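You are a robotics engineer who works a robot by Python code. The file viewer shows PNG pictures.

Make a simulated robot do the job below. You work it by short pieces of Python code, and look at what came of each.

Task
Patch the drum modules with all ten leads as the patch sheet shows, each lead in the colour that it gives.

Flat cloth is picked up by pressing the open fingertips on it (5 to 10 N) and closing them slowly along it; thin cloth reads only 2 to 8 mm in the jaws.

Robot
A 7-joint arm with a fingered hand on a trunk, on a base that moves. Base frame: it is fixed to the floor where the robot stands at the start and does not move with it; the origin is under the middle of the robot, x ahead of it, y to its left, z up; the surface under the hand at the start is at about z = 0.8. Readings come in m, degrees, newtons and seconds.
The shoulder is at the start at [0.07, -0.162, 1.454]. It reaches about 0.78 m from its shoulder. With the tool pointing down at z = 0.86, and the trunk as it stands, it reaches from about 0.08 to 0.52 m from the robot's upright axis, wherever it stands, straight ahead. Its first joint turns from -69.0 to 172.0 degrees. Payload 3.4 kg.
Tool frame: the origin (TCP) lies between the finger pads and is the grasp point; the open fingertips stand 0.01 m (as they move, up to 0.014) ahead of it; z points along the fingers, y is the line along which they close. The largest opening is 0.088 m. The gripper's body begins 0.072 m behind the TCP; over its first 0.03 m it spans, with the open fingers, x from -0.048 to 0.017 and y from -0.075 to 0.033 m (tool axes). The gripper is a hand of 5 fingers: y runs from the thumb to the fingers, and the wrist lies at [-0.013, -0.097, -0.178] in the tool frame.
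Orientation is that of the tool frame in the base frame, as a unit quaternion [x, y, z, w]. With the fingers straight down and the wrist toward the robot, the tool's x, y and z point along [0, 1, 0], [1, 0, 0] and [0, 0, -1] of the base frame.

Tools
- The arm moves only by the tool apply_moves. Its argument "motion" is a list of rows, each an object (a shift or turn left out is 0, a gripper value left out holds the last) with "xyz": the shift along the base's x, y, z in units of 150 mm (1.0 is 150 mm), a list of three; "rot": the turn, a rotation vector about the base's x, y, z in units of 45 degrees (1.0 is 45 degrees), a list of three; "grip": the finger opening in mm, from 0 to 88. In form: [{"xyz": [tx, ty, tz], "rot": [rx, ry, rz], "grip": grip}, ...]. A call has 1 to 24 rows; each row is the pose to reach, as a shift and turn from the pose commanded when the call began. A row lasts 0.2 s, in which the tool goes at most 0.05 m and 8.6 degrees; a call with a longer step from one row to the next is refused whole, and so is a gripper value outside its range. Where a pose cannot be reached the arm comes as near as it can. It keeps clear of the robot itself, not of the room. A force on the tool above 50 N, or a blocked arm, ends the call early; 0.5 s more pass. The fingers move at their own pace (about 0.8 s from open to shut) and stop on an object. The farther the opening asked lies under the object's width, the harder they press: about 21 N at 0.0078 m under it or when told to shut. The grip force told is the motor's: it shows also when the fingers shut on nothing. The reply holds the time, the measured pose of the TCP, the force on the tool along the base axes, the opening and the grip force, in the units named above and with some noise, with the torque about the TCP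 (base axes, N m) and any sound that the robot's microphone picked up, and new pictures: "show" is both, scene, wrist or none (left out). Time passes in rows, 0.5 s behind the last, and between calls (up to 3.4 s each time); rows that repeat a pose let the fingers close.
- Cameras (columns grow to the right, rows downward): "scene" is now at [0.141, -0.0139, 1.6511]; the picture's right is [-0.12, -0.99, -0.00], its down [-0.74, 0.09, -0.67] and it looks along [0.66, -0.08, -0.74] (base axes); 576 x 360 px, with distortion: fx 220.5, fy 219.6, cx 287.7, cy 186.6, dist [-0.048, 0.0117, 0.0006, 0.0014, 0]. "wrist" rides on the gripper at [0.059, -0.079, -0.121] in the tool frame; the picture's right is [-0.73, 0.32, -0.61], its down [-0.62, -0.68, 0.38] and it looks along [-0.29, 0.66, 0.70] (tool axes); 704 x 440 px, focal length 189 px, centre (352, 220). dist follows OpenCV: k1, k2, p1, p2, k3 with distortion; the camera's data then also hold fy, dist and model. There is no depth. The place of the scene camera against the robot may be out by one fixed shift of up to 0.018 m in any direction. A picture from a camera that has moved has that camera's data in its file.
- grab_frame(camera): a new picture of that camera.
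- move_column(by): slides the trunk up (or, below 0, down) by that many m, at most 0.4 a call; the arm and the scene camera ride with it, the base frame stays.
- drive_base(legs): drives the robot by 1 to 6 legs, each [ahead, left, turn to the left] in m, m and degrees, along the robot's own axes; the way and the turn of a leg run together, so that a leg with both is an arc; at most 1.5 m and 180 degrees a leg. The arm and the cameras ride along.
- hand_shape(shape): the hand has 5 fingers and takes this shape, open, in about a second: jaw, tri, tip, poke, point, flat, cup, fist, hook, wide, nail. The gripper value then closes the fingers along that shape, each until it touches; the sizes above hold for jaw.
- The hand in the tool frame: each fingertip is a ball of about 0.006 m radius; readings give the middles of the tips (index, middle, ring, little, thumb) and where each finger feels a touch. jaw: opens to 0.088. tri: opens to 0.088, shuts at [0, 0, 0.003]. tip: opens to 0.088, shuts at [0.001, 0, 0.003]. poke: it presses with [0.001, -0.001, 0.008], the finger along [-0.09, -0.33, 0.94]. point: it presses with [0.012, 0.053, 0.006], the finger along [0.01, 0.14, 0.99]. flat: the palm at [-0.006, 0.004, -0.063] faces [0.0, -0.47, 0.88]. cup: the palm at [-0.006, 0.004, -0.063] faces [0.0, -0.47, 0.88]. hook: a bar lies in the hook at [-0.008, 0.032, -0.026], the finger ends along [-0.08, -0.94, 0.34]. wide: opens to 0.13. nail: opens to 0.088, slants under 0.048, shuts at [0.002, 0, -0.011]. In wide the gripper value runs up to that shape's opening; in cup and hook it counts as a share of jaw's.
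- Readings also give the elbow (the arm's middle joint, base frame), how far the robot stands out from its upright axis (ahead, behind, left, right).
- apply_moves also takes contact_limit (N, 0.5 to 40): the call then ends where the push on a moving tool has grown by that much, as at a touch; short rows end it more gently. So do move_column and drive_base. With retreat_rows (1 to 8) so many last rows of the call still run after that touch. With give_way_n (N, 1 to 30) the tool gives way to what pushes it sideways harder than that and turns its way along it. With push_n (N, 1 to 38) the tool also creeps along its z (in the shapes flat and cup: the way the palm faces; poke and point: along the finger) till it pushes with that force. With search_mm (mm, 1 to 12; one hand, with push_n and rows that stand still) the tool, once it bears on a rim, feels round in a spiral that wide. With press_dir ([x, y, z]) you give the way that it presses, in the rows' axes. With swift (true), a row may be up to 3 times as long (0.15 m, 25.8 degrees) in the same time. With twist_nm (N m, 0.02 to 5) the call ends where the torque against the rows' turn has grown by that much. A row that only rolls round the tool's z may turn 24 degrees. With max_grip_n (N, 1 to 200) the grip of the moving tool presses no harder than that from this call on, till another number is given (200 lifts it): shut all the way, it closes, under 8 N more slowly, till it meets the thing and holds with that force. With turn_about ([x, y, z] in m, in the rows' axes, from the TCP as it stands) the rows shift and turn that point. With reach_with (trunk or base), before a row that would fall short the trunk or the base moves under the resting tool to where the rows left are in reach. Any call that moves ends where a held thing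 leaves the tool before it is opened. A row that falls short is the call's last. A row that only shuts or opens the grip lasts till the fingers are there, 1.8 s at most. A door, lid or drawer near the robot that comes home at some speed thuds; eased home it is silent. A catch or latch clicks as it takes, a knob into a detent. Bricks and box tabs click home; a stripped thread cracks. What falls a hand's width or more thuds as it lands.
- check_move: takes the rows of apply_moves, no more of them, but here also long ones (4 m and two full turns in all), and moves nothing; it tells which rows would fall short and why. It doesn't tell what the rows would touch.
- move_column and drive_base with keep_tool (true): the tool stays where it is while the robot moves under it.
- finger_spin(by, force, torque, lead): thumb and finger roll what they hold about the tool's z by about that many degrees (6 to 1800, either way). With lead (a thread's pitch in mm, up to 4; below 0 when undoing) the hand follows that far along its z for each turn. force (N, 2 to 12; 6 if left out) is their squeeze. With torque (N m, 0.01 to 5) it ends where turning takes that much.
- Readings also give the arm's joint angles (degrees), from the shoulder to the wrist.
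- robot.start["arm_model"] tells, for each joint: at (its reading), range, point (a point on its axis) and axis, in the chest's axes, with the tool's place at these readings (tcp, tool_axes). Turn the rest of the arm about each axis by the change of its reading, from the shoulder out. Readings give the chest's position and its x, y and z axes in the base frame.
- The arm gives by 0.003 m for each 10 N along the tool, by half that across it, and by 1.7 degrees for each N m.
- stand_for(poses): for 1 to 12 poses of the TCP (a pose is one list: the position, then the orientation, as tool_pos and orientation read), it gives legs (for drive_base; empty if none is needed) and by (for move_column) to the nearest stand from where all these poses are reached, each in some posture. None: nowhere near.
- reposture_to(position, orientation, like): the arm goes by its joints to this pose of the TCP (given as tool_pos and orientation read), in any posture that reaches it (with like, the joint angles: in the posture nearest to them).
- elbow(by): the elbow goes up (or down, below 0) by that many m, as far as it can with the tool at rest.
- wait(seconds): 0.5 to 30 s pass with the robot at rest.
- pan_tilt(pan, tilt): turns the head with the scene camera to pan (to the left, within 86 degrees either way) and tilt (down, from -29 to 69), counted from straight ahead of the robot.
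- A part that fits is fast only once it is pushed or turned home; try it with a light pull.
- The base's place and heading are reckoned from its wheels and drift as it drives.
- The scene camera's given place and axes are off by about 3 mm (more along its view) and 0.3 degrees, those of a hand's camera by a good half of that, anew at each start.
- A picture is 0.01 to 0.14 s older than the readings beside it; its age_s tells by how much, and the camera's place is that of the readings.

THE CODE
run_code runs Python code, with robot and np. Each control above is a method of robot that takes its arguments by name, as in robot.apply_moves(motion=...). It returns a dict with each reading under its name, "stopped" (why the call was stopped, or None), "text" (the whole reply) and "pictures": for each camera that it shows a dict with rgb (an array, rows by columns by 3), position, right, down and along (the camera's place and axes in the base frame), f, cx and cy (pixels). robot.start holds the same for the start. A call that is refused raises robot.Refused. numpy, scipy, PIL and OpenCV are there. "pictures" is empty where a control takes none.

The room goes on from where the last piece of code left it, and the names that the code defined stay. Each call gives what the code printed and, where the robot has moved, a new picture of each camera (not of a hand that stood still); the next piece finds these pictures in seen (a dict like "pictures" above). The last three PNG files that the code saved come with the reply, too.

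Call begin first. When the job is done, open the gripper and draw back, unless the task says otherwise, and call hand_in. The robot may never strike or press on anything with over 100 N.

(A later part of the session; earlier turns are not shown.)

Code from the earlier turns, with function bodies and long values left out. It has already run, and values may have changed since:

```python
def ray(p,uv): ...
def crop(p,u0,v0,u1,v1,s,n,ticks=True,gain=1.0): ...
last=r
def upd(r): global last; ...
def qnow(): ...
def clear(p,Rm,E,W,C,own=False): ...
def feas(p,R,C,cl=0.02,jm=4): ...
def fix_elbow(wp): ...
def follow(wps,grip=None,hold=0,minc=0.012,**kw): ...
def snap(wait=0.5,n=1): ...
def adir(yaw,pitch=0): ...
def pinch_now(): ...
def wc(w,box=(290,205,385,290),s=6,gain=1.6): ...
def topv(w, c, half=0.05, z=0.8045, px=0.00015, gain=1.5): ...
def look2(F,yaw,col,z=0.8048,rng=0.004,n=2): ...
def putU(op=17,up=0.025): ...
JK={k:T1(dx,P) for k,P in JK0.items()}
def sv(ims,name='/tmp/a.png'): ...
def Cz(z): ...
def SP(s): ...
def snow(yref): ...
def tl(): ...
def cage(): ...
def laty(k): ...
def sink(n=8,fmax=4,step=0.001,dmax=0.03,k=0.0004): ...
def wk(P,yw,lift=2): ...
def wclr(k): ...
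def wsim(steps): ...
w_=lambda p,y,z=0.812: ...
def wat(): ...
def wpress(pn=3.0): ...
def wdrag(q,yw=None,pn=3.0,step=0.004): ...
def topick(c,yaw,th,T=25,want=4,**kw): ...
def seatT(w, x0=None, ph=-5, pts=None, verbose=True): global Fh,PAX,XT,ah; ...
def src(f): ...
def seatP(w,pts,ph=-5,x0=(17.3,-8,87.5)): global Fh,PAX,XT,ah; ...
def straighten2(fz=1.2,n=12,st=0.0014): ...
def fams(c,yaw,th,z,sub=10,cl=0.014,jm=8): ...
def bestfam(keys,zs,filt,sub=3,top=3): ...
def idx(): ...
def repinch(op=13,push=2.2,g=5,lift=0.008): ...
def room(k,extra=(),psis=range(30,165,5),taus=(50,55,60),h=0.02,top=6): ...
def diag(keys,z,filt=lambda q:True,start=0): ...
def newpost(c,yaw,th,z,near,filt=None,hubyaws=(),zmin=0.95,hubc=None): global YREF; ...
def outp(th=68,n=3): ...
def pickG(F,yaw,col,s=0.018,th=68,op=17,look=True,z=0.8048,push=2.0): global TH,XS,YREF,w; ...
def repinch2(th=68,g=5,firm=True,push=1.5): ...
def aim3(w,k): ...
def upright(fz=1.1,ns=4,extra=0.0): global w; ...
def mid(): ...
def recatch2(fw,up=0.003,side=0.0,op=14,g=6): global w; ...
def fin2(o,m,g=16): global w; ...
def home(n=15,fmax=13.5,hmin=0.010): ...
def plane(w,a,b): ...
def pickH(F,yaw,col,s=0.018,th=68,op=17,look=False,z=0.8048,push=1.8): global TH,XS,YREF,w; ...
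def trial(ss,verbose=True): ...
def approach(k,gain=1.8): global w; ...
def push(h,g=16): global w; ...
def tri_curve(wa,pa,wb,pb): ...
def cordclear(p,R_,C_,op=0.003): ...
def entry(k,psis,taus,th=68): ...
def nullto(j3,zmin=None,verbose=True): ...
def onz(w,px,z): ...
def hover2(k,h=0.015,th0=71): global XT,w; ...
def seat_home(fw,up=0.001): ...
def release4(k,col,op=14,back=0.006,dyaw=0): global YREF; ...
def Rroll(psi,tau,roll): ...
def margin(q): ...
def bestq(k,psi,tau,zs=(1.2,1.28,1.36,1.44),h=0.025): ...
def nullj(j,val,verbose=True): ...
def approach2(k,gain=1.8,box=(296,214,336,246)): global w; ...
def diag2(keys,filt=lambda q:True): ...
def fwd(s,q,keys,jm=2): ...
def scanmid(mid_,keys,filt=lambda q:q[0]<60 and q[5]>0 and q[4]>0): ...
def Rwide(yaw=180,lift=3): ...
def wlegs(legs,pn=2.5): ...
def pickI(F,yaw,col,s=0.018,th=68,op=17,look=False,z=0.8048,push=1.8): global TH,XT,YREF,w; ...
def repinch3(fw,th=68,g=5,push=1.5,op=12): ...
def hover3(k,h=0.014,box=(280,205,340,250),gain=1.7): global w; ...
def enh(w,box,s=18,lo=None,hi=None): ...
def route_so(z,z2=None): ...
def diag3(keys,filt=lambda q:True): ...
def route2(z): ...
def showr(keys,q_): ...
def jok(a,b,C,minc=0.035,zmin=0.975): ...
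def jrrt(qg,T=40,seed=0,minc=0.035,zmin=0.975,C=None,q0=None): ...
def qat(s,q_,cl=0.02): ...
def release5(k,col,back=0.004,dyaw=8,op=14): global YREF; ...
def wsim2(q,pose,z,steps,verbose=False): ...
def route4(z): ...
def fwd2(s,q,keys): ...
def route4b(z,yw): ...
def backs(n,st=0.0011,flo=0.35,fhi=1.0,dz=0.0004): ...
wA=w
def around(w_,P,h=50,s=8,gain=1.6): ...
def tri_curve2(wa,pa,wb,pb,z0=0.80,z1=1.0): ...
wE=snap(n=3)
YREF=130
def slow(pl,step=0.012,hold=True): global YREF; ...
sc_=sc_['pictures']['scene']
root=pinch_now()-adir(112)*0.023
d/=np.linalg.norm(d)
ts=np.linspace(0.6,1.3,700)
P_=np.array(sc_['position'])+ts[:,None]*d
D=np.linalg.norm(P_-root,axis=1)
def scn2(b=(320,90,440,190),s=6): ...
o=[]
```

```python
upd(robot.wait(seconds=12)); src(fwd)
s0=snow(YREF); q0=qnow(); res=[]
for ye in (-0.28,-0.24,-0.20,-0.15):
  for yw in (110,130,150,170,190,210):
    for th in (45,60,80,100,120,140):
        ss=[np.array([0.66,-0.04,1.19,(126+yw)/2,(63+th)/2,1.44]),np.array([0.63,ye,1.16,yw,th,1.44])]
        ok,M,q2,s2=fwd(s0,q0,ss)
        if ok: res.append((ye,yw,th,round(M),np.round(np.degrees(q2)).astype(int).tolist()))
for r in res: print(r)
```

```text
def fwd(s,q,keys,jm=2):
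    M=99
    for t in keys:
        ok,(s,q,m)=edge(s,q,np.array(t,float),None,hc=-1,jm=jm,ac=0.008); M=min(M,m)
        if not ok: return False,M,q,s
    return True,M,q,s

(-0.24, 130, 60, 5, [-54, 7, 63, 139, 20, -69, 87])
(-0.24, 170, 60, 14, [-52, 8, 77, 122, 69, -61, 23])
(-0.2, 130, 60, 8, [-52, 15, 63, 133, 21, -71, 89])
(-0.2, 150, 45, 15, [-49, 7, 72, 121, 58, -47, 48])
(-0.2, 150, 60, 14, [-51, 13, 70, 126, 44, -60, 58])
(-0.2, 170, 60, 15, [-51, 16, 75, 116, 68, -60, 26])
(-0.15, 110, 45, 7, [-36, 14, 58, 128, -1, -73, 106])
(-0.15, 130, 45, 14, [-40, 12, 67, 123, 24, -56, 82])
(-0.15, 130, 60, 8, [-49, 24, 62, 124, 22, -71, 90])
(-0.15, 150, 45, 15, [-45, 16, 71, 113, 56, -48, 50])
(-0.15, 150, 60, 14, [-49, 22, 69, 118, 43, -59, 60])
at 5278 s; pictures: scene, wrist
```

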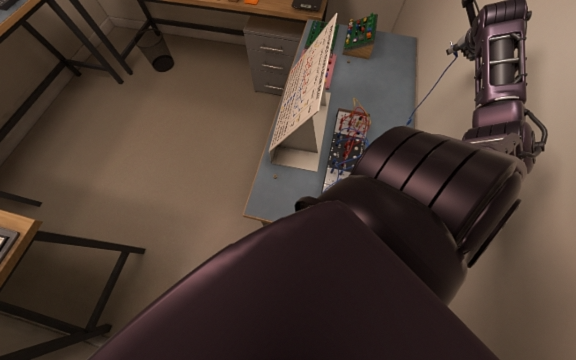

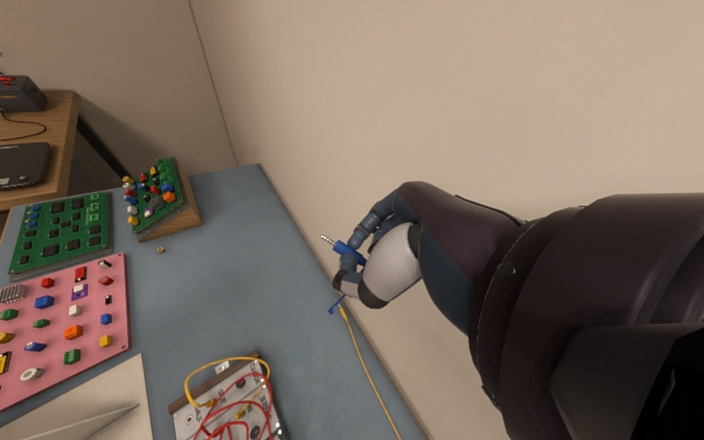

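```python
for (ye,yw,th) in ((-0.27,170,55),(-0.26,170,58),(-0.25,170,60)):
    pl=[[0.665,-0.04,1.19,148,60,1.44],[0.635,-0.16,1.18,165,58,1.44],[0.615,ye,1.165,yw,th,1.44],[0.615,ye+0.01,1.12,yw,th,1.44],[0.62,ye+0.08,1.05,160,62,1.44],[0.635,ye+0.17,0.96,135,66,1.44],[0.635,ye+0.17,0.96,135,66,1.35],[0.645,ye+0.23,0.89,110,66,1.35],[0.645,ye+0.23,0.89,110,66,1.27],[0.65,ye+0.26,0.825,95,66,1.27],[0.65,ye+0.26,0.807,95,66,1.27]]
    print(trial(pl))
```

```text
[0.665, -0.04, 1.19, 148.0, 60.0, 1.44] m 16 arm 20 hand 47 wall [-41, 41, 71, 92, 48, -60, 52]
    [0.635, -0.16, 1.18, 165.0, 58.0, 1.44] m 17 arm 8 hand 36 wall [-49, 22, 77, 112, 65, -61, 34]
    [0.615, -0.27, 1.165, 170.0, 55.0, 1.44] m 17 arm -9 hand 36 wall [-49, 1, 80, 127, 74, -63, 20]
    [0.615, -0.26, 1.12, 170.0, 55.0, 1.44] m 18 arm -12 hand 39 wall [-45, 0, 76, 120, 71, -60, 14]
    [0.62, -0.19, 1.05, 160.0, 62.0, 1.44] m 22 arm -9 hand 43 wall [-32, 7, 69, 107, 47, -55, 22]
    [0.635, -0.1, 0.96, 135.0, 66.0, 1.44] m 27 arm 13 hand 75 wall [-7, 12, 70, 79, 10, -45, 38]
    [0.635, -0.1, 0.96, 135.0, 66.0, 1.35] m 17 arm 48 hand 97 wall [-9, 13, 72, 98, 10, -64, 40]
    [0.645, -0.04, 0.89, 110.0, 66.0, 1.35] m 19 arm 56 hand 57 case [11, 19, 74, 68, -25, -49, 66]
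    [0.645, -0.04, 0.89, 110.0, 66.0, 1.27] m 16 arm 94 hand 57 case [12, 19, 74, 85, -22, -65, 58]
    [0.65, -0.01, 0.825, 95.0, 66.0, 1.27] m 18 arm 94 hand 29 table [20, 26, 74, 55, -44, -53, 86]
    [0.65, -0.01, 0.807, 95.0, 66.0, 1.27] m 30 arm 95 hand 11 table [20, 27, 73, 49, -46, -50, 91]
False
    [0.665, -0.04, 1.19, 148.0, 60.0, 1.44] m 16 arm 20 hand 47 wall [-41, 41, 71, 92, 48, -60, 52]
    [0.635, -0.16, 1.18, 165.0, 58.0, 1.44] m 17 arm 8 hand 36 wall [-49, 22, 77, 112, 65, -61, 34]
    [0.615, -0.26, 1.165, 170.0, 58.0, 1.44] m 16 arm 1 hand 37 wall [-50, 3, 79, 127, 70, -63, 23]
    [0.615, -0.25, 1.12, 170.0, 58.0, 1.44] m 17 arm -3 hand 46 wall [-45, 3, 74, 120, 67, -60, 17]
    [0.62, -0.18, 1.05, 160.0, 62.0, 1.44] m 22 arm 0 hand 49 wall [-32, 8, 68, 105, 47, -54, 23]
    [0.635, -0.09, 0.96, 135.0, 66.0, 1.44] m 27 arm 21 hand 75 wall [-7, 14, 69, 77, 10, -44, 39]
    [0.635, -0.09, 0.96, 135.0, 66.0, 1.35] m 18 arm 54 hand 97 wall [-9, 15, 71, 96, 10, -63, 42]
    [0.645, -0.03, 0.89, 110.0, 66.0, 1.35] m 19 arm 63 hand 57 case [11, 21, 73, 64, -25, -49, 68]
    [0.645, -0.03, 0.89, 110.0, 66.0, 1.27] m 16 arm 94 hand 57 case [12, 21, 72, 82, -22, -65, 60]
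    [0.65, 0.0, 0.825, 95.0, 66.0, 1.27] m 18 arm 94 hand 29 table [20, 28, 72, 51, -44, -53, 89]
    [0.65, 0.0, 0.807, 95.0, 66.0, 1.27] m 30 arm 95 hand 11 table [20, 30, 71, 44, -46, -49, 94]
False
    [0.665, -0.04, 1.19, 148.0, 60.0, 1.44] m 16 arm 20 hand 47 wall [-41, 41, 71, 92, 48, -60, 52]
    [0.635, -0.16, 1.18, 165.0, 58.0, 1.44] m 17 arm 8 hand 36 wall [-49, 22, 77, 112, 65, -61, 34]
    [0.615, -0.25, 1.165, 170.0, 60.0, 1.44] m 16 arm 10 hand 38 wall [-50, 6, 78, 127, 67, -63, 25]
    [0.615, -0.24, 1.12, 170.0, 60.0, 1.44] m 17 arm 6 hand 51 wall [-46, 5, 73, 120, 64, -60, 19]
    [0.62, -0.17, 1.05, 160.0, 62.0, 1.44] m 22 arm 9 hand 53 wall [-32, 10, 67, 104, 46, -54, 24]
    [0.635, -0.08, 0.96, 135.0, 66.0, 1.44] m 28 arm 29 hand 75 wall [-7, 16, 68, 74, 9, -43, 41]
    [0.635, -0.08, 0.96, 135.0, 66.0, 1.35] m 18 arm 61 hand 97 wall [-9, 17, 70, 93, 10, -63, 43]
    [0.645, -0.02, 0.89, 110.0, 66.0, 1.35] m 20 arm 69 hand 57 case [11, 23, 71, 61, -26, -48, 70]
    [0.645, -0.02, 0.89, 110.0, 66.0, 1.27] m 17 arm 94 hand 57 case [12, 23, 71, 79, -22, -64, 62]
    [0.65, 0.01, 0.825, 95.0, 66.0, 1.27] m 19 arm 94 hand 29 table [21, 31, 69, 45, -44, -52, 92]
    [0.65, 0.01, 0.807, 95.0, 66.0, 1.27] m 31 arm 95 hand 11 table [21, 33, 68, 38, -47, -48, 98]
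False
at 5278 s; pictures: none, as the robot has not moved
```

```python
for (ye,yw,th) in ((-0.23,150,60),(-0.23,140,56),(-0.22,155,64)):
    pl=[[0.66,-0.04,1.19,138,60,1.44],[0.63,-0.15,1.175,yw-3,th,1.44],[0.61,ye,1.16,yw,th,1.44],[0.612,ye+0.01,1.12,yw,th,1.44],[0.62,ye+0.08,1.05,yw-8,64,1.44],[0.635,ye+0.17,0.96,125,66,1.44]]
    print(trial(pl))
```

```text
[0.66, -0.04, 1.19, 138.0, 60.0, 1.44] m 15 arm 22 hand 50 wall [-41, 41, 68, 97, 37, -64, 69]
    [0.63, -0.15, 1.175, 147.0, 60.0, 1.44] m 16 arm 7 hand 70 wall [-50, 23, 70, 120, 41, -63, 65]
    [0.61, -0.23, 1.16, 150.0, 60.0, 1.44] m 10 arm 11 hand 86 wall [-50, 7, 70, 134, 41, -62, 58]
    [0.612, -0.22, 1.12, 150.0, 60.0, 1.44] m 12 arm 7 hand 96 wall [-46, 5, 66, 127, 37, -57, 53]
    [0.62, -0.15, 1.05, 142.0, 64.0, 1.44] m 19 arm 10 hand 98 wall [-31, 12, 60, 107, 21, -56, 56]
    [0.635, -0.06, 0.96, 125.0, 66.0, 1.44] m 26 arm 35 hand 104 wall [-8, 21, 58, 70, -3, -45, 67]
False
    [0.66, -0.04, 1.19, 138.0, 60.0, 1.44] m 15 arm 22 hand 50 wall [-41, 41, 68, 97, 37, -64, 69]
    [0.63, -0.15, 1.175, 137.0, 56.0, 1.44] m 16 arm 13 hand 70 wall [-48, 21, 67, 124, 31, -64, 79]
    [0.61, -0.23, 1.16, 140.0, 56.0, 1.44] m 8 arm 4 hand 99 wall [-50, 5, 66, 136, 30, -61, 72]
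    [0.612, -0.22, 1.12, 140.0, 56.0, 1.44] m 9 arm -2 hand 112 wall [-46, 3, 62, 129, 27, -56, 68]
    [0.62, -0.15, 1.05, 132.0, 64.0, 1.44] m 17 arm 2 hand 113 wall [-31, 12, 56, 110, 10, -61, 71]
    [0.635, -0.06, 0.96, 125.0, 66.0, 1.44] m 22 arm 36 hand 104 wall [-12, 24, 52, 70, -1, -45, 75]
False
    [0.66, -0.04, 1.19, 138.0, 60.0, 1.44] m 15 arm 22 hand 50 wall [-41, 41, 68, 97, 37, -64, 69]
    [0.63, -0.15, 1.175, 152.0, 64.0, 1.44] m 15 arm 3 hand 70 wall [-51, 25, 70, 119, 44, -64, 59]
    [0.61, -0.22, 1.16, 155.0, 64.0, 1.44] m 13 arm 5 hand 84 wall [-51, 11, 70, 131, 43, -64, 54]
    [0.612, -0.21, 1.12, 155.0, 64.0, 1.44] m 14 arm 24 hand 94 wall [-47, 10, 65, 125, 39, -59, 49]
    [0.62, -0.14, 1.05, 147.0, 64.0, 1.44] m 21 arm 27 hand 95 wall [-33, 15, 60, 104, 27, -53, 51]
    [0.635, -0.05, 0.96, 125.0, 66.0, 1.44] m 28 arm 46 hand 103 wall [-6, 22, 59, 67, -3, -44, 65]
False
at 5278 s; pictures: none, as the robot has not moved
```

```python
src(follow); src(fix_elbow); print(last['elbow'] if 'elbow' in last else [k for k in last])
import inspect; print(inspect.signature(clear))
for s_ in (snow(YREF),np.array([0.61,-0.26,1.16,150,60,1.44]),np.array([0.61,-0.26,1.16,165,60,1.44])):
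    Q,E=feas(*SP(s_),Cz(1.44),cl=0.0,jm=4); print(np.round(s_,2))
    for q,e in list(zip(Q,E))[::4]:
        d=np.degrees(q)
        if d[5]<0 and abs(d[4])<100: print('   ',np.round(d).astype(int).tolist(),np.round(e,3))
```

```text
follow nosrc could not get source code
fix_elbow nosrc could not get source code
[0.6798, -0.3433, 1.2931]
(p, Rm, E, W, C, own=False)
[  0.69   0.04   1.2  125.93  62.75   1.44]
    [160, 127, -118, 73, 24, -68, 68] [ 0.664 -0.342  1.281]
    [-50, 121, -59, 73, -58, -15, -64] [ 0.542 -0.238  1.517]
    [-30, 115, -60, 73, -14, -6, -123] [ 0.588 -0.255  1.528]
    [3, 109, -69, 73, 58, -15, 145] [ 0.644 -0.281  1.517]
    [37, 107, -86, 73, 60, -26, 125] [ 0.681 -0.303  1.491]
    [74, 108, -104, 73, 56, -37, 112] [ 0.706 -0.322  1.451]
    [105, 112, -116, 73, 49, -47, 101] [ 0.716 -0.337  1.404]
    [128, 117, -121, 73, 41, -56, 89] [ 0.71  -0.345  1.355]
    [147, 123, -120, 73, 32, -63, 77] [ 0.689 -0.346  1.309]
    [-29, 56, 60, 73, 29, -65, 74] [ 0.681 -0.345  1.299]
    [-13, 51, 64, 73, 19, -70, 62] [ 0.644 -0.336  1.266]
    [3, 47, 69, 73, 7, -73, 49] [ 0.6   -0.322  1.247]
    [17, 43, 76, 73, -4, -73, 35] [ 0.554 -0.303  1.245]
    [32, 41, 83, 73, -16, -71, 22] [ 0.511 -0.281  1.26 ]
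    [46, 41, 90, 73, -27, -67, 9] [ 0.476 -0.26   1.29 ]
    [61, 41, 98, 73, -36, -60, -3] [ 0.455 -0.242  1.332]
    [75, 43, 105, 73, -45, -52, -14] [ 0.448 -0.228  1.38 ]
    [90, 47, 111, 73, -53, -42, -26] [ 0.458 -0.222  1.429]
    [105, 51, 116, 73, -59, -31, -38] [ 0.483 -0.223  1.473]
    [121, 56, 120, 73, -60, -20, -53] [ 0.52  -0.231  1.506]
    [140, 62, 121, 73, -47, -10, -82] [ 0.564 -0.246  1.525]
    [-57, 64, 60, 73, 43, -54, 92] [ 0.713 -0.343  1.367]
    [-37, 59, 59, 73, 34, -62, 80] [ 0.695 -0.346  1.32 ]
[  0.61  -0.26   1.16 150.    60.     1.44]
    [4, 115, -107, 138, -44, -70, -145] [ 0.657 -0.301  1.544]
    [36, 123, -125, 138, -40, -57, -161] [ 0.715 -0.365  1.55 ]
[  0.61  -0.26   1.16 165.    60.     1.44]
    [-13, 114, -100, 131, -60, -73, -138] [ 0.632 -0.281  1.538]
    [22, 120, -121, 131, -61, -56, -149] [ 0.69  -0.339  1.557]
at 5278 s; pictures: none, as the robot has not moved
```

```python
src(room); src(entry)
room('HO',taus=(35,40,44,48,52,56,60))
```

```text
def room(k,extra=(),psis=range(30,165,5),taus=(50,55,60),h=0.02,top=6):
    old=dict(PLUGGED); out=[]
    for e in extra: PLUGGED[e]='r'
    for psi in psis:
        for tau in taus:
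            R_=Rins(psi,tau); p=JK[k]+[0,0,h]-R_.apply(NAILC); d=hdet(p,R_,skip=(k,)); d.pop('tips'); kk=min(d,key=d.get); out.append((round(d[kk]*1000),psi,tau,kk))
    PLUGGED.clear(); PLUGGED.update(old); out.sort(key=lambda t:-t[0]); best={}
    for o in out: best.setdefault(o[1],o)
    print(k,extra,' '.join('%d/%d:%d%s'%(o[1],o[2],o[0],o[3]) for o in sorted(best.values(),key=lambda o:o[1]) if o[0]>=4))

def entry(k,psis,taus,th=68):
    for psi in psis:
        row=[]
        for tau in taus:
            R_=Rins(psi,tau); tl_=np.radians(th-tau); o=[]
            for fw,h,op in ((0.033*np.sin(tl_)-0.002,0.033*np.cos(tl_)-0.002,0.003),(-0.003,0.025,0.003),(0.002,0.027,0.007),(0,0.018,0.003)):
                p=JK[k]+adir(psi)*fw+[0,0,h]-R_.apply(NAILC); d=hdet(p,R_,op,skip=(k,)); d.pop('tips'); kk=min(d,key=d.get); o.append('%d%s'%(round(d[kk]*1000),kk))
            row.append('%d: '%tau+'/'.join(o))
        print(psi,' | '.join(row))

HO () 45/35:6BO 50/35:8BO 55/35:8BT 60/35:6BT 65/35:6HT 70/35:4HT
at 5278 s; pictures: none, as the robot has not moved
```

```python
entry('HO',(45,50,55,60,65),(35,42,48,55),th=66)
print()
entry('HO',(100,110,120,130,140,150,160,170,180),(35,45,55,65),th=66)
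print()
entry('HO',(-20,-10,0,10,20,30),(30,40,50,60),th=66)
```

```text
45 35: 1HT/7BO/8BT/5BO | 42: 5HT/4BO/8BT/2BO | 48: 9HT/2BO/7BO/-1BO | 55: 7BO/-1BO/4BO/-3BO
50 35: -1HT/9BO/7BT/7BO | 42: 3HT/7BO/7BT/3BO | 48: 7HT/5BO/7BT/0BO | 55: 8BO/3BO/5BO/-2BO
55 35: -3HT/8BT/7BT/5BT | 42: 1HT/8BT/6BT/5BO | 48: 5HT/8BT/5BT/2BO | 55: 8BT/5BO/5BT/0BO
60 35: -5HT/7BT/7HT/4BT | 42: -1HT/6BT/6BT/3BT | 48: 2HT/5BT/5BT/3BT | 55: 7HT/5BT/3BT/1BO
65 35: -7HT/7BT/5HT/4BT | 42: -3HT/5BT/5HT/2BT | 48: 0HT/4BT/5BT/0BT | 55: 4HT/3BT/2BT/0BT

100 35: 2HT/-6HT/-7HT/-8HT | 45: -3HT/-5HT/-8HT/-7HT | 55: -5HT/-5HT/-9HT/-7HT | 65: -5HT/-5HT/-9HT/-8BT
110 35: 7HT/-6HT/-2HT/-8HT | 45: 1HT/-8HT/-5HT/-8HT | 55: -4HT/-8HT/-6HT/-10HT | 65: -7HT/-8HT/-7HT/-9HT
120 35: 11SO/-3HT/3HT/-3HT | 45: 6HT/-5HT/0HT/-5HT | 55: 0HT/-6HT/-2HT/-6HT | 65: -5HT/-7HT/-3HT/-7HT
130 35: 8SO/2HT/8BO/0BO | 45: 8BO/-1BO/3BO/-5BO | 55: 1BO/-5BO/-2BO/-6BO | 65: -4BO/-5BO/-5BO/-6BO
140 35: 5SO/-1BO/4BO/-5BO | 45: 5BO/-5BO/0BO/-8BO | 55: -2BO/-8BO/-5BO/-9BO | 65: -7BO/-8BO/-8BO/-8BO
150 35: 1SO/-5BO/-1BO/-6BO | 45: 2BO/-8BO/-4BO/-7BO | 55: -3BO/-7BO/-7BO/-7BO | 65: -8BO/-7BO/-8BO/-9BO
160 35: -1SO/-3BO/-3BO/-5BO | 45: -1BO/-2BO/-6BO/-4BO | 55: -4BO/-1BT/-6BO/-6BT | 65: -2BT/-8BT/-5BO/-10BT
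170 35: -1SO/3BO/-1BO/1BO | 45: -2BO/3BT/-1BO/0ST | 55: 1BO/-2BT/0BO/-4BT | 65: -2BT/-5BT/-4BT/-4BT
180 35: -1BO/4SO/-2SO/1SO | 45: 0SO/3BT/-1SO/1ST | 55: 1SO/0ST/-1SO/-5ST | 65: 1BT/-5ST/-3ST/-7ST

-20 30: -3BO/-2SO/-2SO/-5SO | 40: 1BO/-2SO/-4SO/-4SO | 50: -5sheet/-11sheet/-8sheet/-7sheet | 60: -14sheet/-15sheet/-12sheet/-14sheet
-10 30: -1BO/3SO/-2SO/0SO | 40: -1SO/4SO/-1SO/1SO | 50: -1SO/-3sheet/-1SO/1SO | 60: -7sheet/-8sheet/-5sheet/-4sheet
0 30: -1SO/3BO/-2BO/0BO | 40: 0SO/4BO/-1BO/1BO | 50: 0BO/4BO/-1BO/1BO | 60: 3BO/1sheet/0BO/2BO
10 30: -1SO/-1BO/-3BO/-3BO | 40: 2BO/0BO/-4BO/-2BO | 50: 0BO/1BO/-4BO/-2BO | 60: 0BO/1BO/-4BO/-2BO
20 30: 2SO/-2BO/1BO/-5BO | 40: 6BO/-3BO/-1BO/-7BO | 50: 1BO/-4BO/-4BO/-5BO | 60: -2BO/-3BO/-7BO/-5BO
30 30: 2HT/1BO/6BO/-1BO | 40: 7HT/-3BO/2BO/-5BO | 50: 4BO/-6BO/-1BO/-8BO | 60: -2BO/-8BO/-4BO/-10BO
at 5278 s; pictures: none, as the robot has not moved
```

```python
import time
t0=time.time()
H=JK['HO']; M=JK['M4']
for z in (1.30,1.37,1.44):
    print('HO trunk',z)
    diag3([[0.615,-0.28,0.807,235,64,z],[0.615,-0.27,0.93,235,80,z],[0.56,-0.21,0.985,235,105,z],[H[0],H[1],H[2]+0.125,233,125,z],[H[0],H[1],H[2]+0.055,233,137,z],[H[0],H[1],H[2]+0.018,233,135,z]])
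print(time.time()-t0)
for z in (1.30,1.37,1.44):
    print('M4 trunk',z)
    diag3([[0.655,-0.06,0.925,110,80,z],[0.585,-0.11,0.98,160,100,z],[0.515,-0.19,0.98,200,117,z],[M[0],M[1],M[2]+0.105,222,135,z],[M[0],M[1],M[2]+0.055,222,147,z],[M[0],M[1],M[2]+0.018,222,147,z]])
print(time.time()-t0)
```

```text
HO trunk 1.3
HO trunk 1.37
HO trunk 1.44
0.021448850631713867
M4 trunk 1.3
M4 trunk 1.37
M4 trunk 1.44
  z 1.44 [-9, 41, 22, 49, 4, -58, 105] m 7 [-18, 25, -25, 75, -57, -67, 58]
  z 1.44 [-1, 32, 45, 49, -14, -56, 89] m 14 [-21, 16, -10, 75, -67, -58, 52]
11.334073066711426
at 5278 s; pictures: none, as the robot has not moved
```

```python
t0=time.time()
endH=lambda z:[[H[0],H[1],H[2]+0.125,233,125,z],[H[0],H[1],H[2]+0.055,233,137,z],[H[0],H[1],H[2]+0.018,233,135,z]]
for z in (1.33,1.38,1.44):
    print('from 170, trunk',z)
    diag3([[0.625,-0.26,0.807,170,64,z],[0.62,-0.25,0.93,175,78,z],[0.56,-0.20,0.985,205,105,z]]+endH(z))
    print('from 95')
    diag3([[0.655,-0.02,0.925,115,80,z],[0.585,-0.08,0.98,160,100,z],[0.515,-0.12,0.98,200,115,z]]+endH(z))
print(time.time()-t0)
```

```text
from 170, trunk 1.33
  z 1.33 [-50, 17, 33, 83, 86, -11, -6] m 14 [-27, 26, 15, 99, -20, -39, 5]
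from 95
  z 1.33 [-14, 46, 36, 67, 8, -72, 90] m 4 [-29, 49, -8, 99, -26, -50, 41]
  z 1.33 [69, 85, -132, 67, 60, -40, 141] m 8 [52, 69, -128, 99, -16, -69, 95]
  z 1.33 [41, 86, -99, 67, 58, -43, 139] m 11 [31, 72, -100, 99, -19, -67, 86]
  z 1.33 [8, 85, -62, 67, 55, -45, 137] m 13 [-1, 71, -60, 99, -23, -63, 74]
  z 1.33 [-13, 84, -37, 67, 53, -48, 134] m 18 [-21, 62, -30, 99, -25, -57, 60]
  z 1.33 [-29, 67, 9, 67, 35, -62, 116] m 8 [-29, 50, -9, 99, -26, -51, 43]
from 170, trunk 1.38
from 95
  z 1.38 [-9, 46, 27, 54, 8, -62, 94] m 11 [-22, 45, -16, 86, -34, -45, 50]
  z 1.38 [3, 35, 51, 54, -13, -61, 75] m 5 [-23, 24, 11, 86, -30, -31, 15]
  z 1.38 [34, 27, 99, 54, -54, -42, 40] m 15 [-5, -5, 52, 86, 16, -24, -77]
  z 1.38 [59, 73, -140, 54, 71, -29, 146] m 10 [45, 60, -127, 86, -16, -67, 102]
  z 1.38 [39, 76, -107, 54, 63, -35, 141] m 11 [35, 63, -111, 86, -20, -65, 96]
  z 1.38 [22, 76, -81, 54, 57, -40, 137] m 14 [18, 64, -87, 86, -24, -62, 86]
  z 1.38 [6, 75, -57, 54, 52, -44, 132] m 17 [2, 62, -64, 86, -27, -58, 78]
  z 1.38 [-8, 70, -29, 54, 43, -49, 125] m 22 [-12, 57, -40, 86, -31, -53, 66]
  z 1.38 [-14, 62, -5, 54, 32, -55, 115] m 7 [-18, 51, -27, 86, -33, -49, 58]
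from 170, trunk 1.44
  z 1.44 [-28, 34, -19, 36, 53, 29, 59] m 21 [-11, 11, 27, 66, -39, -12, 2]
  z 1.44 [1, 15, 127, 36, 42, -57, -79] m 7 [-1, -2, 55, 66, 40, -12, -104]
from 95
  z 1.44 [7, 47, 7, 25, 10, -43, 99] m 22 [-12, 39, -24, 66, -47, -38, 63]
  z 1.44 [9, 42, 30, 25, -8, -43, 90] m 17 [-15, 27, -1, 66, -52, -27, 45]
  z 1.44 [14, 38, 56, 25, -29, -41, 80] m 17 [-11, 10, 28, 66, -38, -12, 1]
  z 1.44 [21, 36, 81, 25, -52, -36, 71] m 22 [-7, 5, 39, 66, -6, -8, -43]
  z 1.44 [29, 36, 106, 25, -76, -30, 66] m 17 [-4, 1, 49, 66, 27, -10, -85]
  z 1.44 [37, 56, -141, 25, 115, -21, 120] m 5 [37, 49, -126, 66, -15, -61, 110]
  z 1.44 [31, 58, -116, 25, 93, -25, 123] m 13 [37, 49, -126, 66, -15, -61, 110]
  z 1.44 [24, 59, -90, 25, 75, -30, 122] m 16 [27, 52, -107, 66, -22, -59, 102]
  z 1.44 [16, 58, -64, 25, 58, -34, 118] m 20 [13, 53, -82, 66, -30, -55, 91]
  z 1.44 [11, 56, -40, 25, 43, -38, 113] m 25 [2, 50, -60, 66, -36, -50, 81]
  z 1.44 [7, 52, -18, 25, 28, -41, 107] m 26 [-6, 46, -42, 66, -41, -45, 73]
25.192686319351196
at 5278 s; pictures: none, as the robot has not moved
```

```python
pl=[[0.645,0.02,1.19,126,62,1.44]]
if trial(pl): slow(pl,step=0.008)
upd(robot.wait(seconds=8)); w=snap(n=1); im=scn2((360,60,480,180),6); print(outp(62))
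sv([im,crop(w,280,240,400,360,6,None,gain=1.6,ticks=True)])
pl=[[0.645,0.02,1.15,126,62,1.44],[0.645,0.0,1.12,128,62,1.44],[0.64,-0.06,1.06,135,64,1.44],[0.635,-0.14,0.98,145,64,1.44],[0.63,-0.22,0.90,158,64,1.44],[0.625,-0.27,0.83,168,64,1.44],[0.625,-0.275,0.807,168,64,1.44]]
print(trial(pl))
```

```text
[0.645, 0.02, 1.19, 126.0, 62.0, 1.44] m 11 arm 53 hand 56 wall [-29, 52, 56, 85, 25, -70, 83]
   [0.645, 0.02, 1.19, 126.0, 62.0, 1.44] w 4.8 f 3.1 F [ 0.2 -0.1  0.1] [-26, 50, 57, 86, 23, -72, 80] 0.062 
4.336609065995824
    [0.645, 0.02, 1.15, 126.0, 62.0, 1.44] m 11 arm 61 hand 91 wall [-26, 49, 52, 81, 22, -64, 83]
    [0.645, 0.0, 1.12, 128.0, 62.0, 1.44] m 18 arm 60 hand 90 wall [-28, 44, 51, 83, 21, -60, 83]
    [0.64, -0.06, 1.06, 135.0, 64.0, 1.44] m 22 arm 49 hand 90 wall [-34, 34, 49, 90, 20, -52, 79]
    [0.635, -0.14, 0.98, 145.0, 64.0, 1.44] m 25 arm 44 hand 91 wall [-41, 24, 43, 89, 20, -33, 73]
    [0.63, -0.22, 0.9, 158.0, 64.0, 1.44] m 21 arm 37 hand 66 case [-45, 22, 29, 77, 23, -8, 66]
    [0.625, -0.27, 0.83, 168.0, 64.0, 1.44] m 22 arm 38 hand 33 table [-38, 25, 12, 54, 23, 15, 66]
    [0.625, -0.275, 0.807, 168.0, 64.0, 1.44] m 30 arm 56 hand 10 table [-32, 25, 7, 42, 22, 22, 68]
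True
at 5297 s; pictures: scene, wrist, a.png
```

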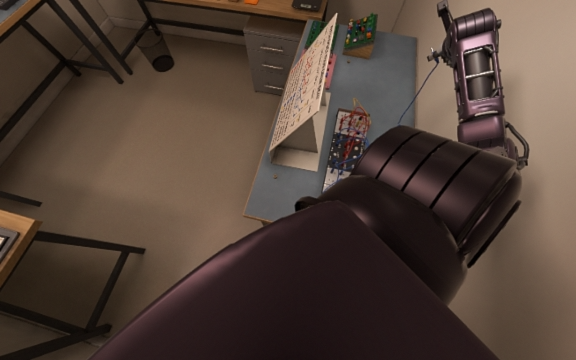

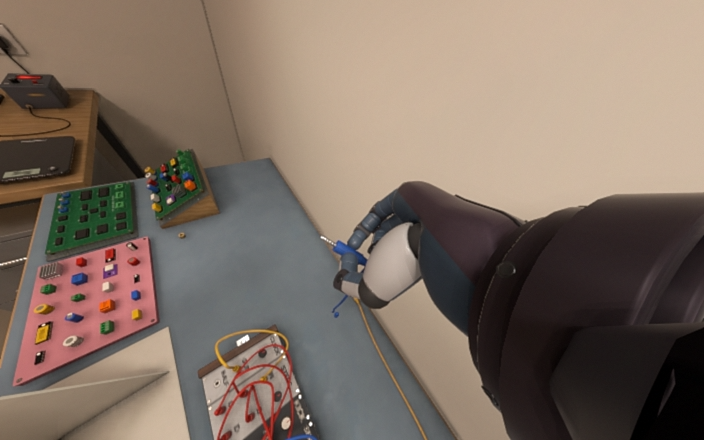

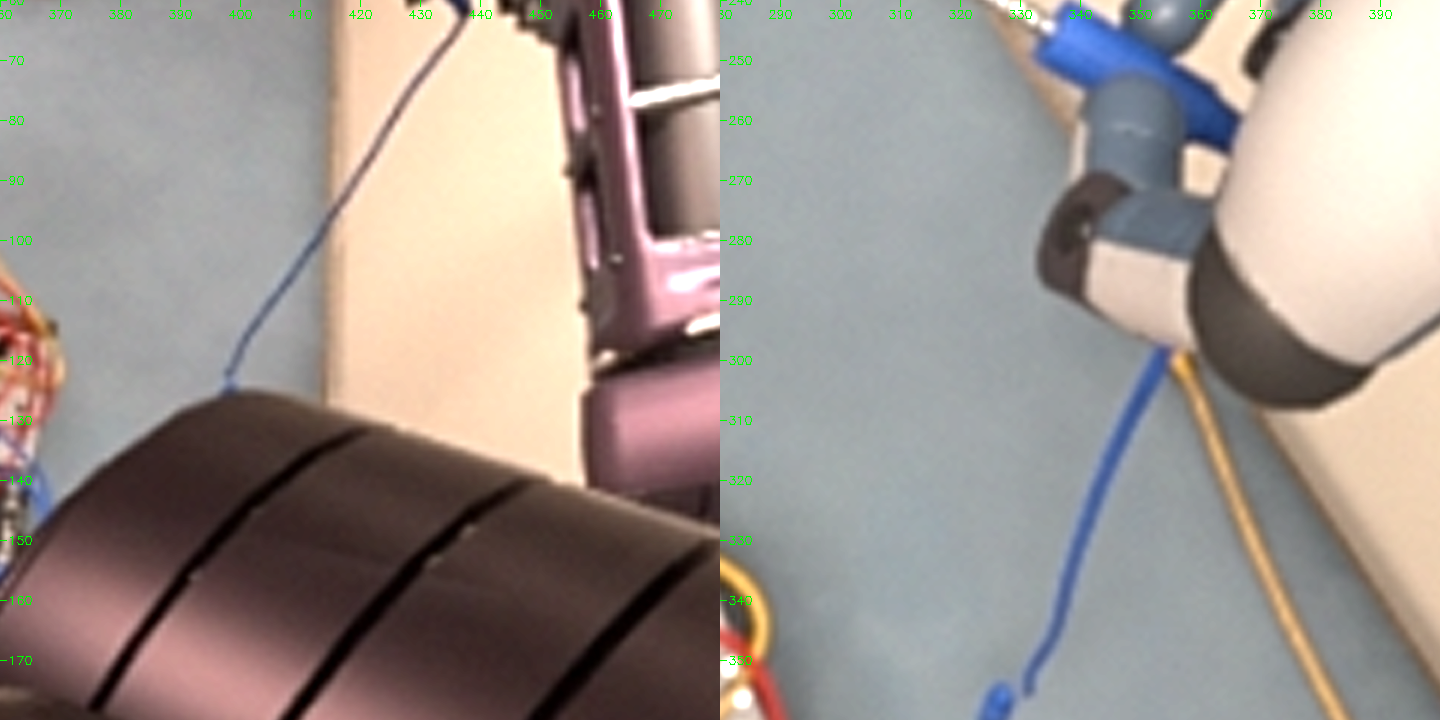

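```python
ok=slow(pl[:1],step=0.008); robot.wait(seconds=1.5); o=[]
if ok: ok=slow(pl[1:4],step=0.012)
w=snap(n=1); print(ok,outp(64)); sv([topv(w,(0.65,-0.03),half=0.1,px=0.00025),wc(w)])
```

```text
[0.645, 0.02, 1.15, 126.0, 62.0, 1.44] w 4.8 f 2.9 F [-0.3  0.3 -0.3] [-24, 48, 53, 81, 21, -65, 82] 0.069 
   [0.645, 0.0, 1.12, 128.0, 62.0, 1.44] w 4.8 f 2.5 F [ 0.2 -0.4 -0.1] [-27, 43, 53, 85, 20, -62, 81] 0.067 
   [0.64, -0.06, 1.06, 135.0, 64.0, 1.44] w 4.8 f 2.7 F [-0.3 -0.3 -0.9] [-33, 33, 51, 90, 20, -53, 76] 0.055 
   [0.635, -0.14, 0.98, 145.0, 64.0, 1.44] w 4.8 f 3.0 F [-0.6 -0.4  0.1] [-40, 22, 44, 89, 22, -34, 69] 0.049 
True 4.65240379179834
at 5319 s; pictures: scene, wrist, a.png
```

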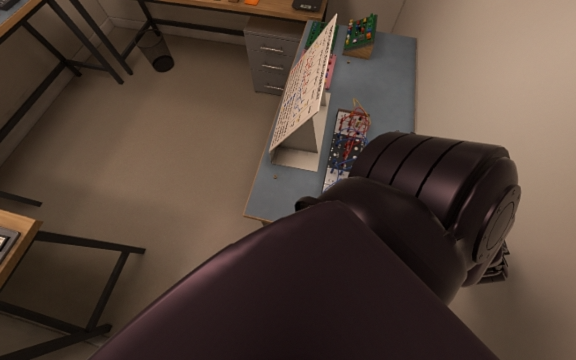

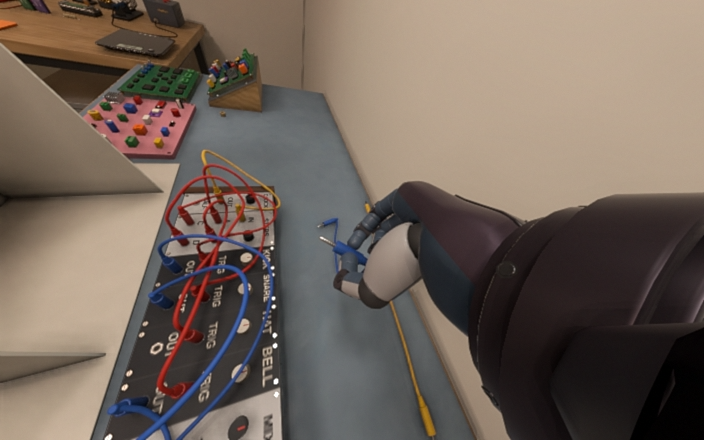

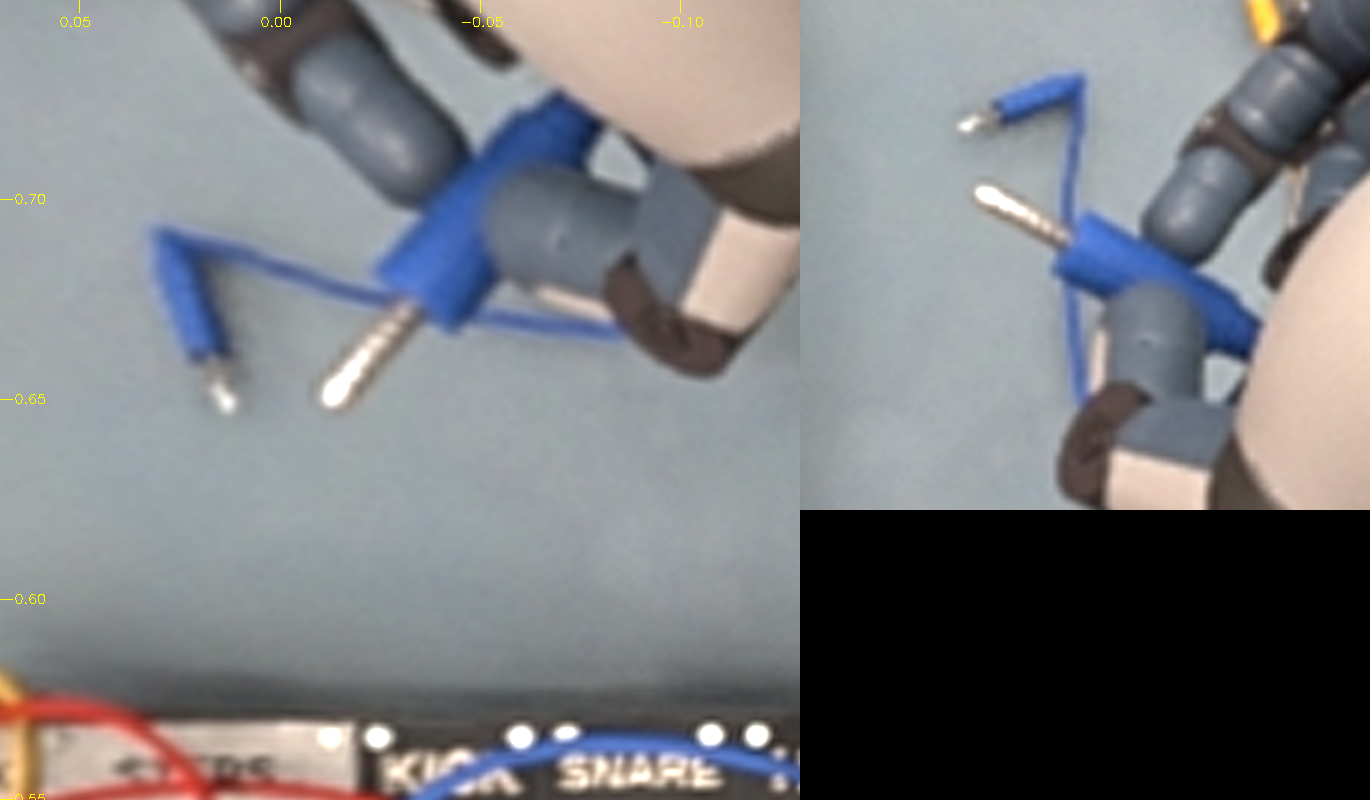

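```python
pl2=[[0.63,-0.22,0.90,158,64,1.44],[0.625,-0.29,0.85,165,64,1.44],[0.622,-0.33,0.83,168,64,1.44]]
if trial(pl2): ok=slow(pl2,step=0.012)
w=snap(n=2); print(ok,outp(64)); sv([topv(w,(0.66,-0.06),half=0.12,px=0.0003),wc(w)])
```

```text
[0.63, -0.22, 0.9, 158.0, 64.0, 1.44] m 21 arm 39 hand 66 case [-45, 21, 30, 77, 27, -8, 62]
    [0.625, -0.29, 0.85, 165.0, 64.0, 1.44] m 21 arm 40 hand 39 case [-44, 19, 19, 66, 25, 8, 60]
    [0.622, -0.33, 0.83, 168.0, 64.0, 1.44] m 22 arm 39 hand 33 table [-44, 17, 16, 61, 23, 15, 59]
   [0.63, -0.22, 0.9, 158.0, 64.0, 1.44] w 4.8 f 3.1 F [-0.3  0.1  0.4] [-44, 21, 31, 77, 26, -9, 61] 0.041 
   [0.625, -0.29, 0.85, 165.0, 64.0, 1.44] w 4.8 f 2.8 F [-0.5  0.2 -0.5] [-45, 19, 20, 68, 26, 7, 59] 0.047 
   [0.622, -0.33, 0.83, 168.0, 64.0, 1.44] w 4.8 f 3.4 F [0.5 0.1 0.4] [-44, 17, 16, 63, 24, 15, 58] 0.053 
True 5.83044858070739
at 5334 s; pictures: scene, wrist, a.png
```

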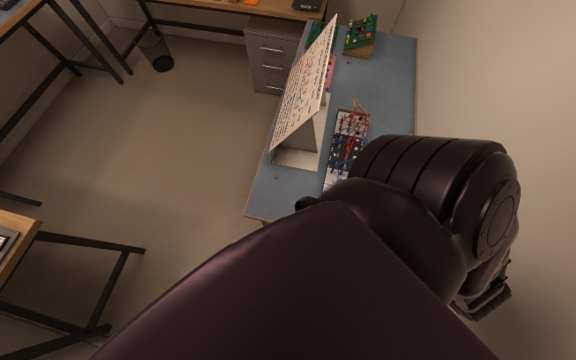

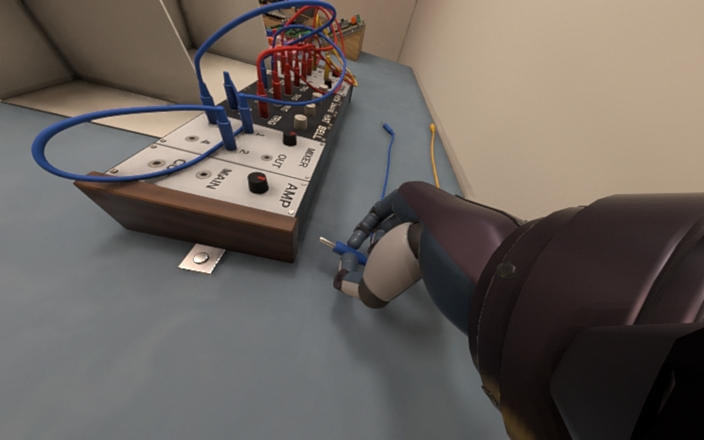

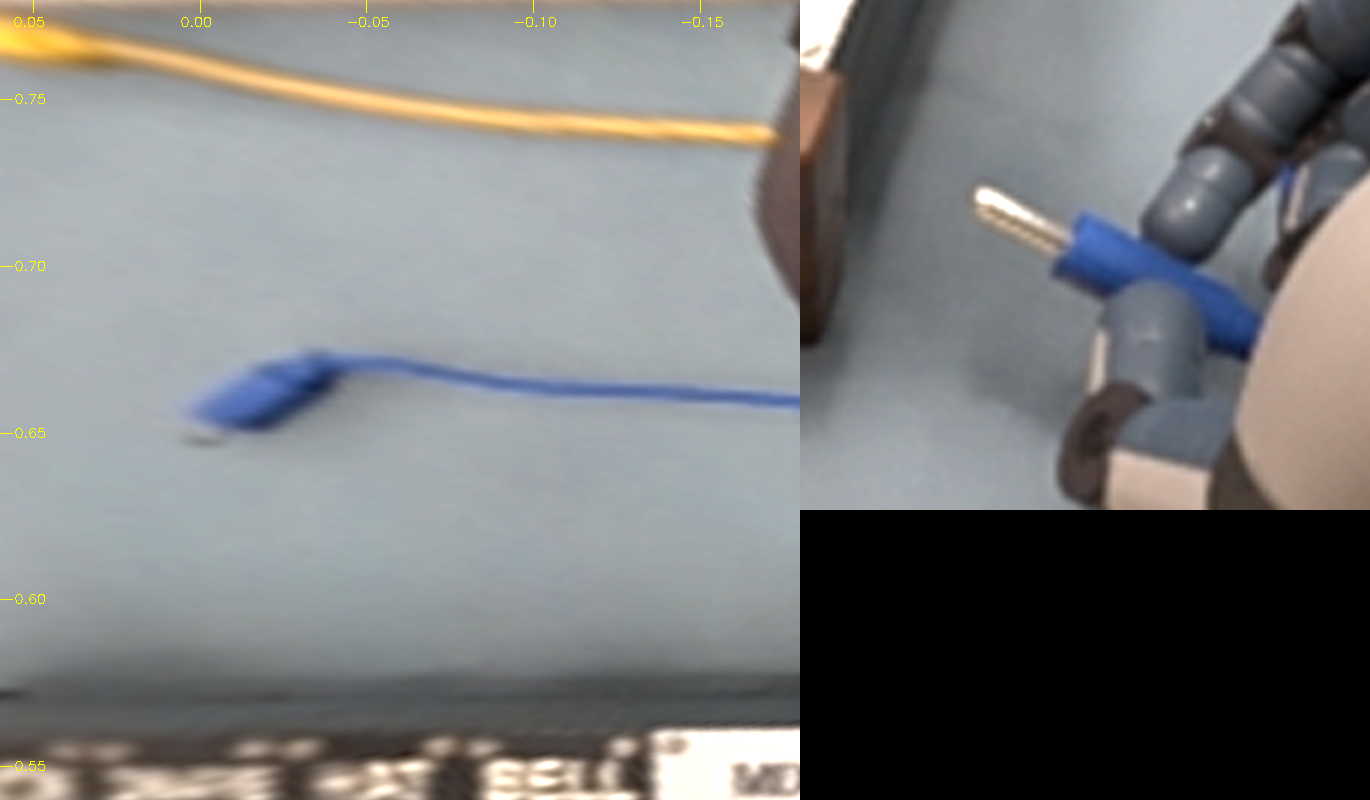

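```python
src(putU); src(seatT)
putU(op=19,up=0.016); s=snow(YREF); print(s)
F,y_,rms,w=look2(np.r_[s[:2]+adir(168)[:2]*0.014,0.8048],168,'b',rng=0.008); sv([IML,topv(w,s[:2],half=0.05)])
```

```text
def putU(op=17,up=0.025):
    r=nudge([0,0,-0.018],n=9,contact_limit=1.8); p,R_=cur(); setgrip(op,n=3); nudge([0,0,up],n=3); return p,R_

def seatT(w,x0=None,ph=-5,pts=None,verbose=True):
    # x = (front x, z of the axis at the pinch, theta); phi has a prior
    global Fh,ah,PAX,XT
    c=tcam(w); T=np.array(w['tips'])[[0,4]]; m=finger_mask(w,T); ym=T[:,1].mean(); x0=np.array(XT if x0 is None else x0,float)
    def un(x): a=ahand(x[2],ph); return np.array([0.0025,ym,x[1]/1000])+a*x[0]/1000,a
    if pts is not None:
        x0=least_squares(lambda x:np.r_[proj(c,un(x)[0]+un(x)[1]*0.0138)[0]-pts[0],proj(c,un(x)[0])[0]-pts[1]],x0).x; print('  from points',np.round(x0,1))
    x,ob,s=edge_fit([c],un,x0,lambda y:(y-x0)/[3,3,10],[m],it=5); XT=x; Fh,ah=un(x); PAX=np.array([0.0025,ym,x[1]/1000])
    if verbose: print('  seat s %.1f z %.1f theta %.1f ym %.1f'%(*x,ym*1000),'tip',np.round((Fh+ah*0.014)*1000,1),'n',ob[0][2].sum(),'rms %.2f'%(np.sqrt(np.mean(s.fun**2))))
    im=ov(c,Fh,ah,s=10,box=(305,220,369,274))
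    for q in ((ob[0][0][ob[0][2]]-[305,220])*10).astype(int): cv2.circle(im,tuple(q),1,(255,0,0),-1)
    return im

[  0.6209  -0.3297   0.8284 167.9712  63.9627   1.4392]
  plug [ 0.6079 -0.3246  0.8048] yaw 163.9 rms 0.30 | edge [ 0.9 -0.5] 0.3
at 5339 s; pictures: scene, wrist, a.png
```

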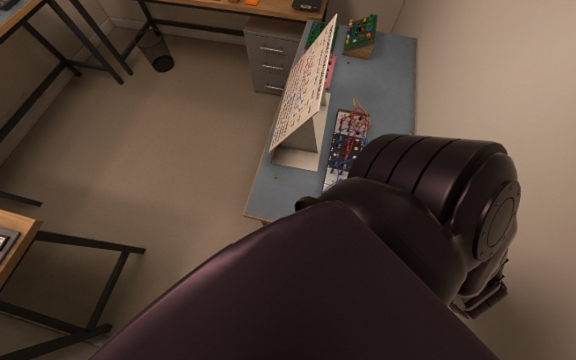

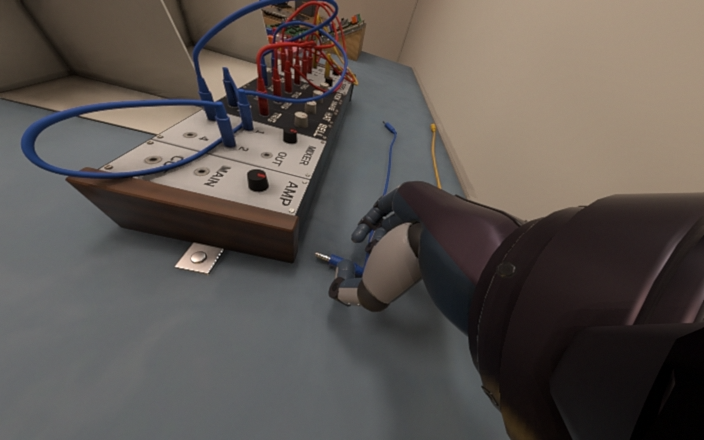

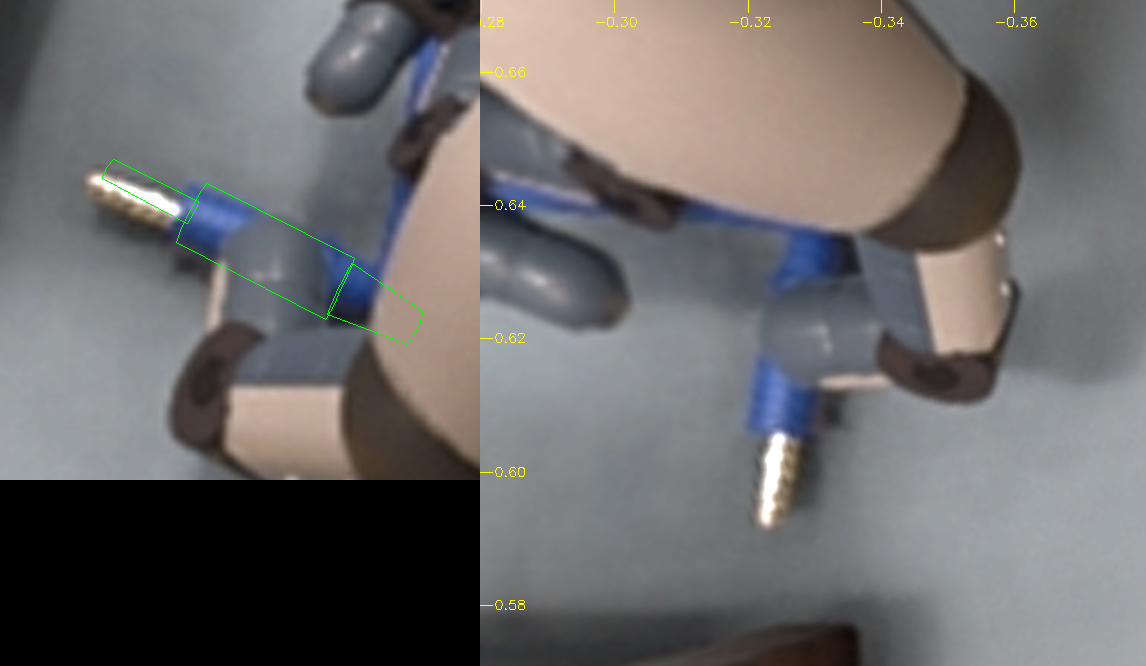

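```python
Fn=np.array([0.6058,-0.3250,0.8048]); Pk=Fn-adir(171)*0.0175
# loop of SO-M3 from the two views
pa=[(297,248),(310,262),(320,278),(328,295),(337,314),(346,331),(353,338),(357,328),(356,312),(352,296),(347,285)]
pbE=[(60,262),(100,266),(138,268),(180,269),(215,266),(240,257),(255,245),(259,232),(254,221),(243,211),(228,203)]
CS=tri_curve2(wA,pa,wE,pbE,0.88,1.0); print(np.round(CS,3).tolist())
for th in (58,62):
    print(trial([[Pk[0],Pk[1],0.822,171,th,1.44],[Pk[0],Pk[1],0.807,171,th,1.44],[0.625,-0.30,0.88,173,66,1.44],[0.61,-0.24,0.95,182,78,1.44],[0.56,-0.20,0.985,205,100,1.44],[0.49,-0.16,0.985,228,118,1.44],[H[0],H[1],H[2]+0.11,233,128,1.44],[H[0],H[1],H[2]+0.055,233,137,1.44]]))
```

```text
[[0.465, -0.233, 0.904], [0.478, -0.23, 0.923], [0.493, -0.228, 0.937], [0.507, -0.217, 0.942], [0.541, -0.118, 0.897], [0.552, -0.148, 0.931], [0.554, -0.157, 0.946], [0.551, -0.124, 0.935], [0.534, -0.108, 0.923], [0.514, -0.101, 0.91], [0.499, -0.096, 0.896]]
    [0.623, -0.328, 0.822, 171.0, 58.0, 1.44] m 24 arm 38 hand 20 table [-39, 23, 5, 47, 24, 30, 68]
    [0.623, -0.328, 0.807, 171.0, 58.0, 1.44] m 29 arm 38 hand 5 table [-34, 23, 2, 37, 23, 35, 70]
    [0.625, -0.3, 0.88, 173.0, 66.0, 1.44] m 14 arm 17 hand 15 table [-52, 22, 18, 76, 25, 6, 59]
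    [0.61, -0.24, 0.95, 182.0, 78.0, 1.44] m 8 arm -8 hand 54 wall [-58, 30, 27, 95, 24, -17, 55]
    [0.56, -0.2, 0.985, 205.0, 100.0, 1.44] m 8 arm -8 hand 97 wall [-54, 40, 24, 106, 13, -36, 42]
    [0.49, -0.16, 0.985, 228.0, 118.0, 1.44] m 13 arm 3 hand 64 sheet [-40, 46, 11, 103, -1, -40, 30]
    [0.462, -0.147, 0.955, 233.0, 128.0, 1.44] m 30 arm 29 hand 33 sheet [-29, 40, 3, 95, -16, -39, 27]
    [0.462, -0.147, 0.9, 233.0, 137.0, 1.44] m 39 arm 26 hand 23 HT [-20, 27, 3, 78, -42, -32, 32]
False
    [0.623, -0.328, 0.822, 171.0, 62.0, 1.44] m 25 arm 48 hand 24 table [-41, 21, 9, 53, 24, 23, 63]
    [0.623, -0.328, 0.807, 171.0, 62.0, 1.44] m 27 arm 48 hand 8 table [-37, 22, 6, 45, 23, 27, 64]
    [0.625, -0.3, 0.88, 173.0, 66.0, 1.44] m 14 arm 17 hand 18 table [-52, 22, 18, 76, 25, 6, 59]
    [0.61, -0.24, 0.95, 182.0, 78.0, 1.44] m 8 arm -8 hand 54 wall [-58, 30, 27, 95, 23, -17, 55]
    [0.56, -0.2, 0.985, 205.0, 100.0, 1.44] m 8 arm -8 hand 97 wall [-54, 40, 24, 106, 13, -36, 43]
    [0.49, -0.16, 0.985, 228.0, 118.0, 1.44] m 13 arm 3 hand 64 sheet [-40, 46, 11, 103, -1, -40, 31]
    [0.462, -0.147, 0.955, 233.0, 128.0, 1.44] m 30 arm 29 hand 33 sheet [-29, 40, 3, 95, -17, -39, 27]
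    [0.462, -0.147, 0.9, 233.0, 137.0, 1.44] m 39 arm 26 hand 23 HT [-20, 27, 3, 78, -42, -32, 32]
False
at 5339 s; pictures: none, as the robot has not moved
```

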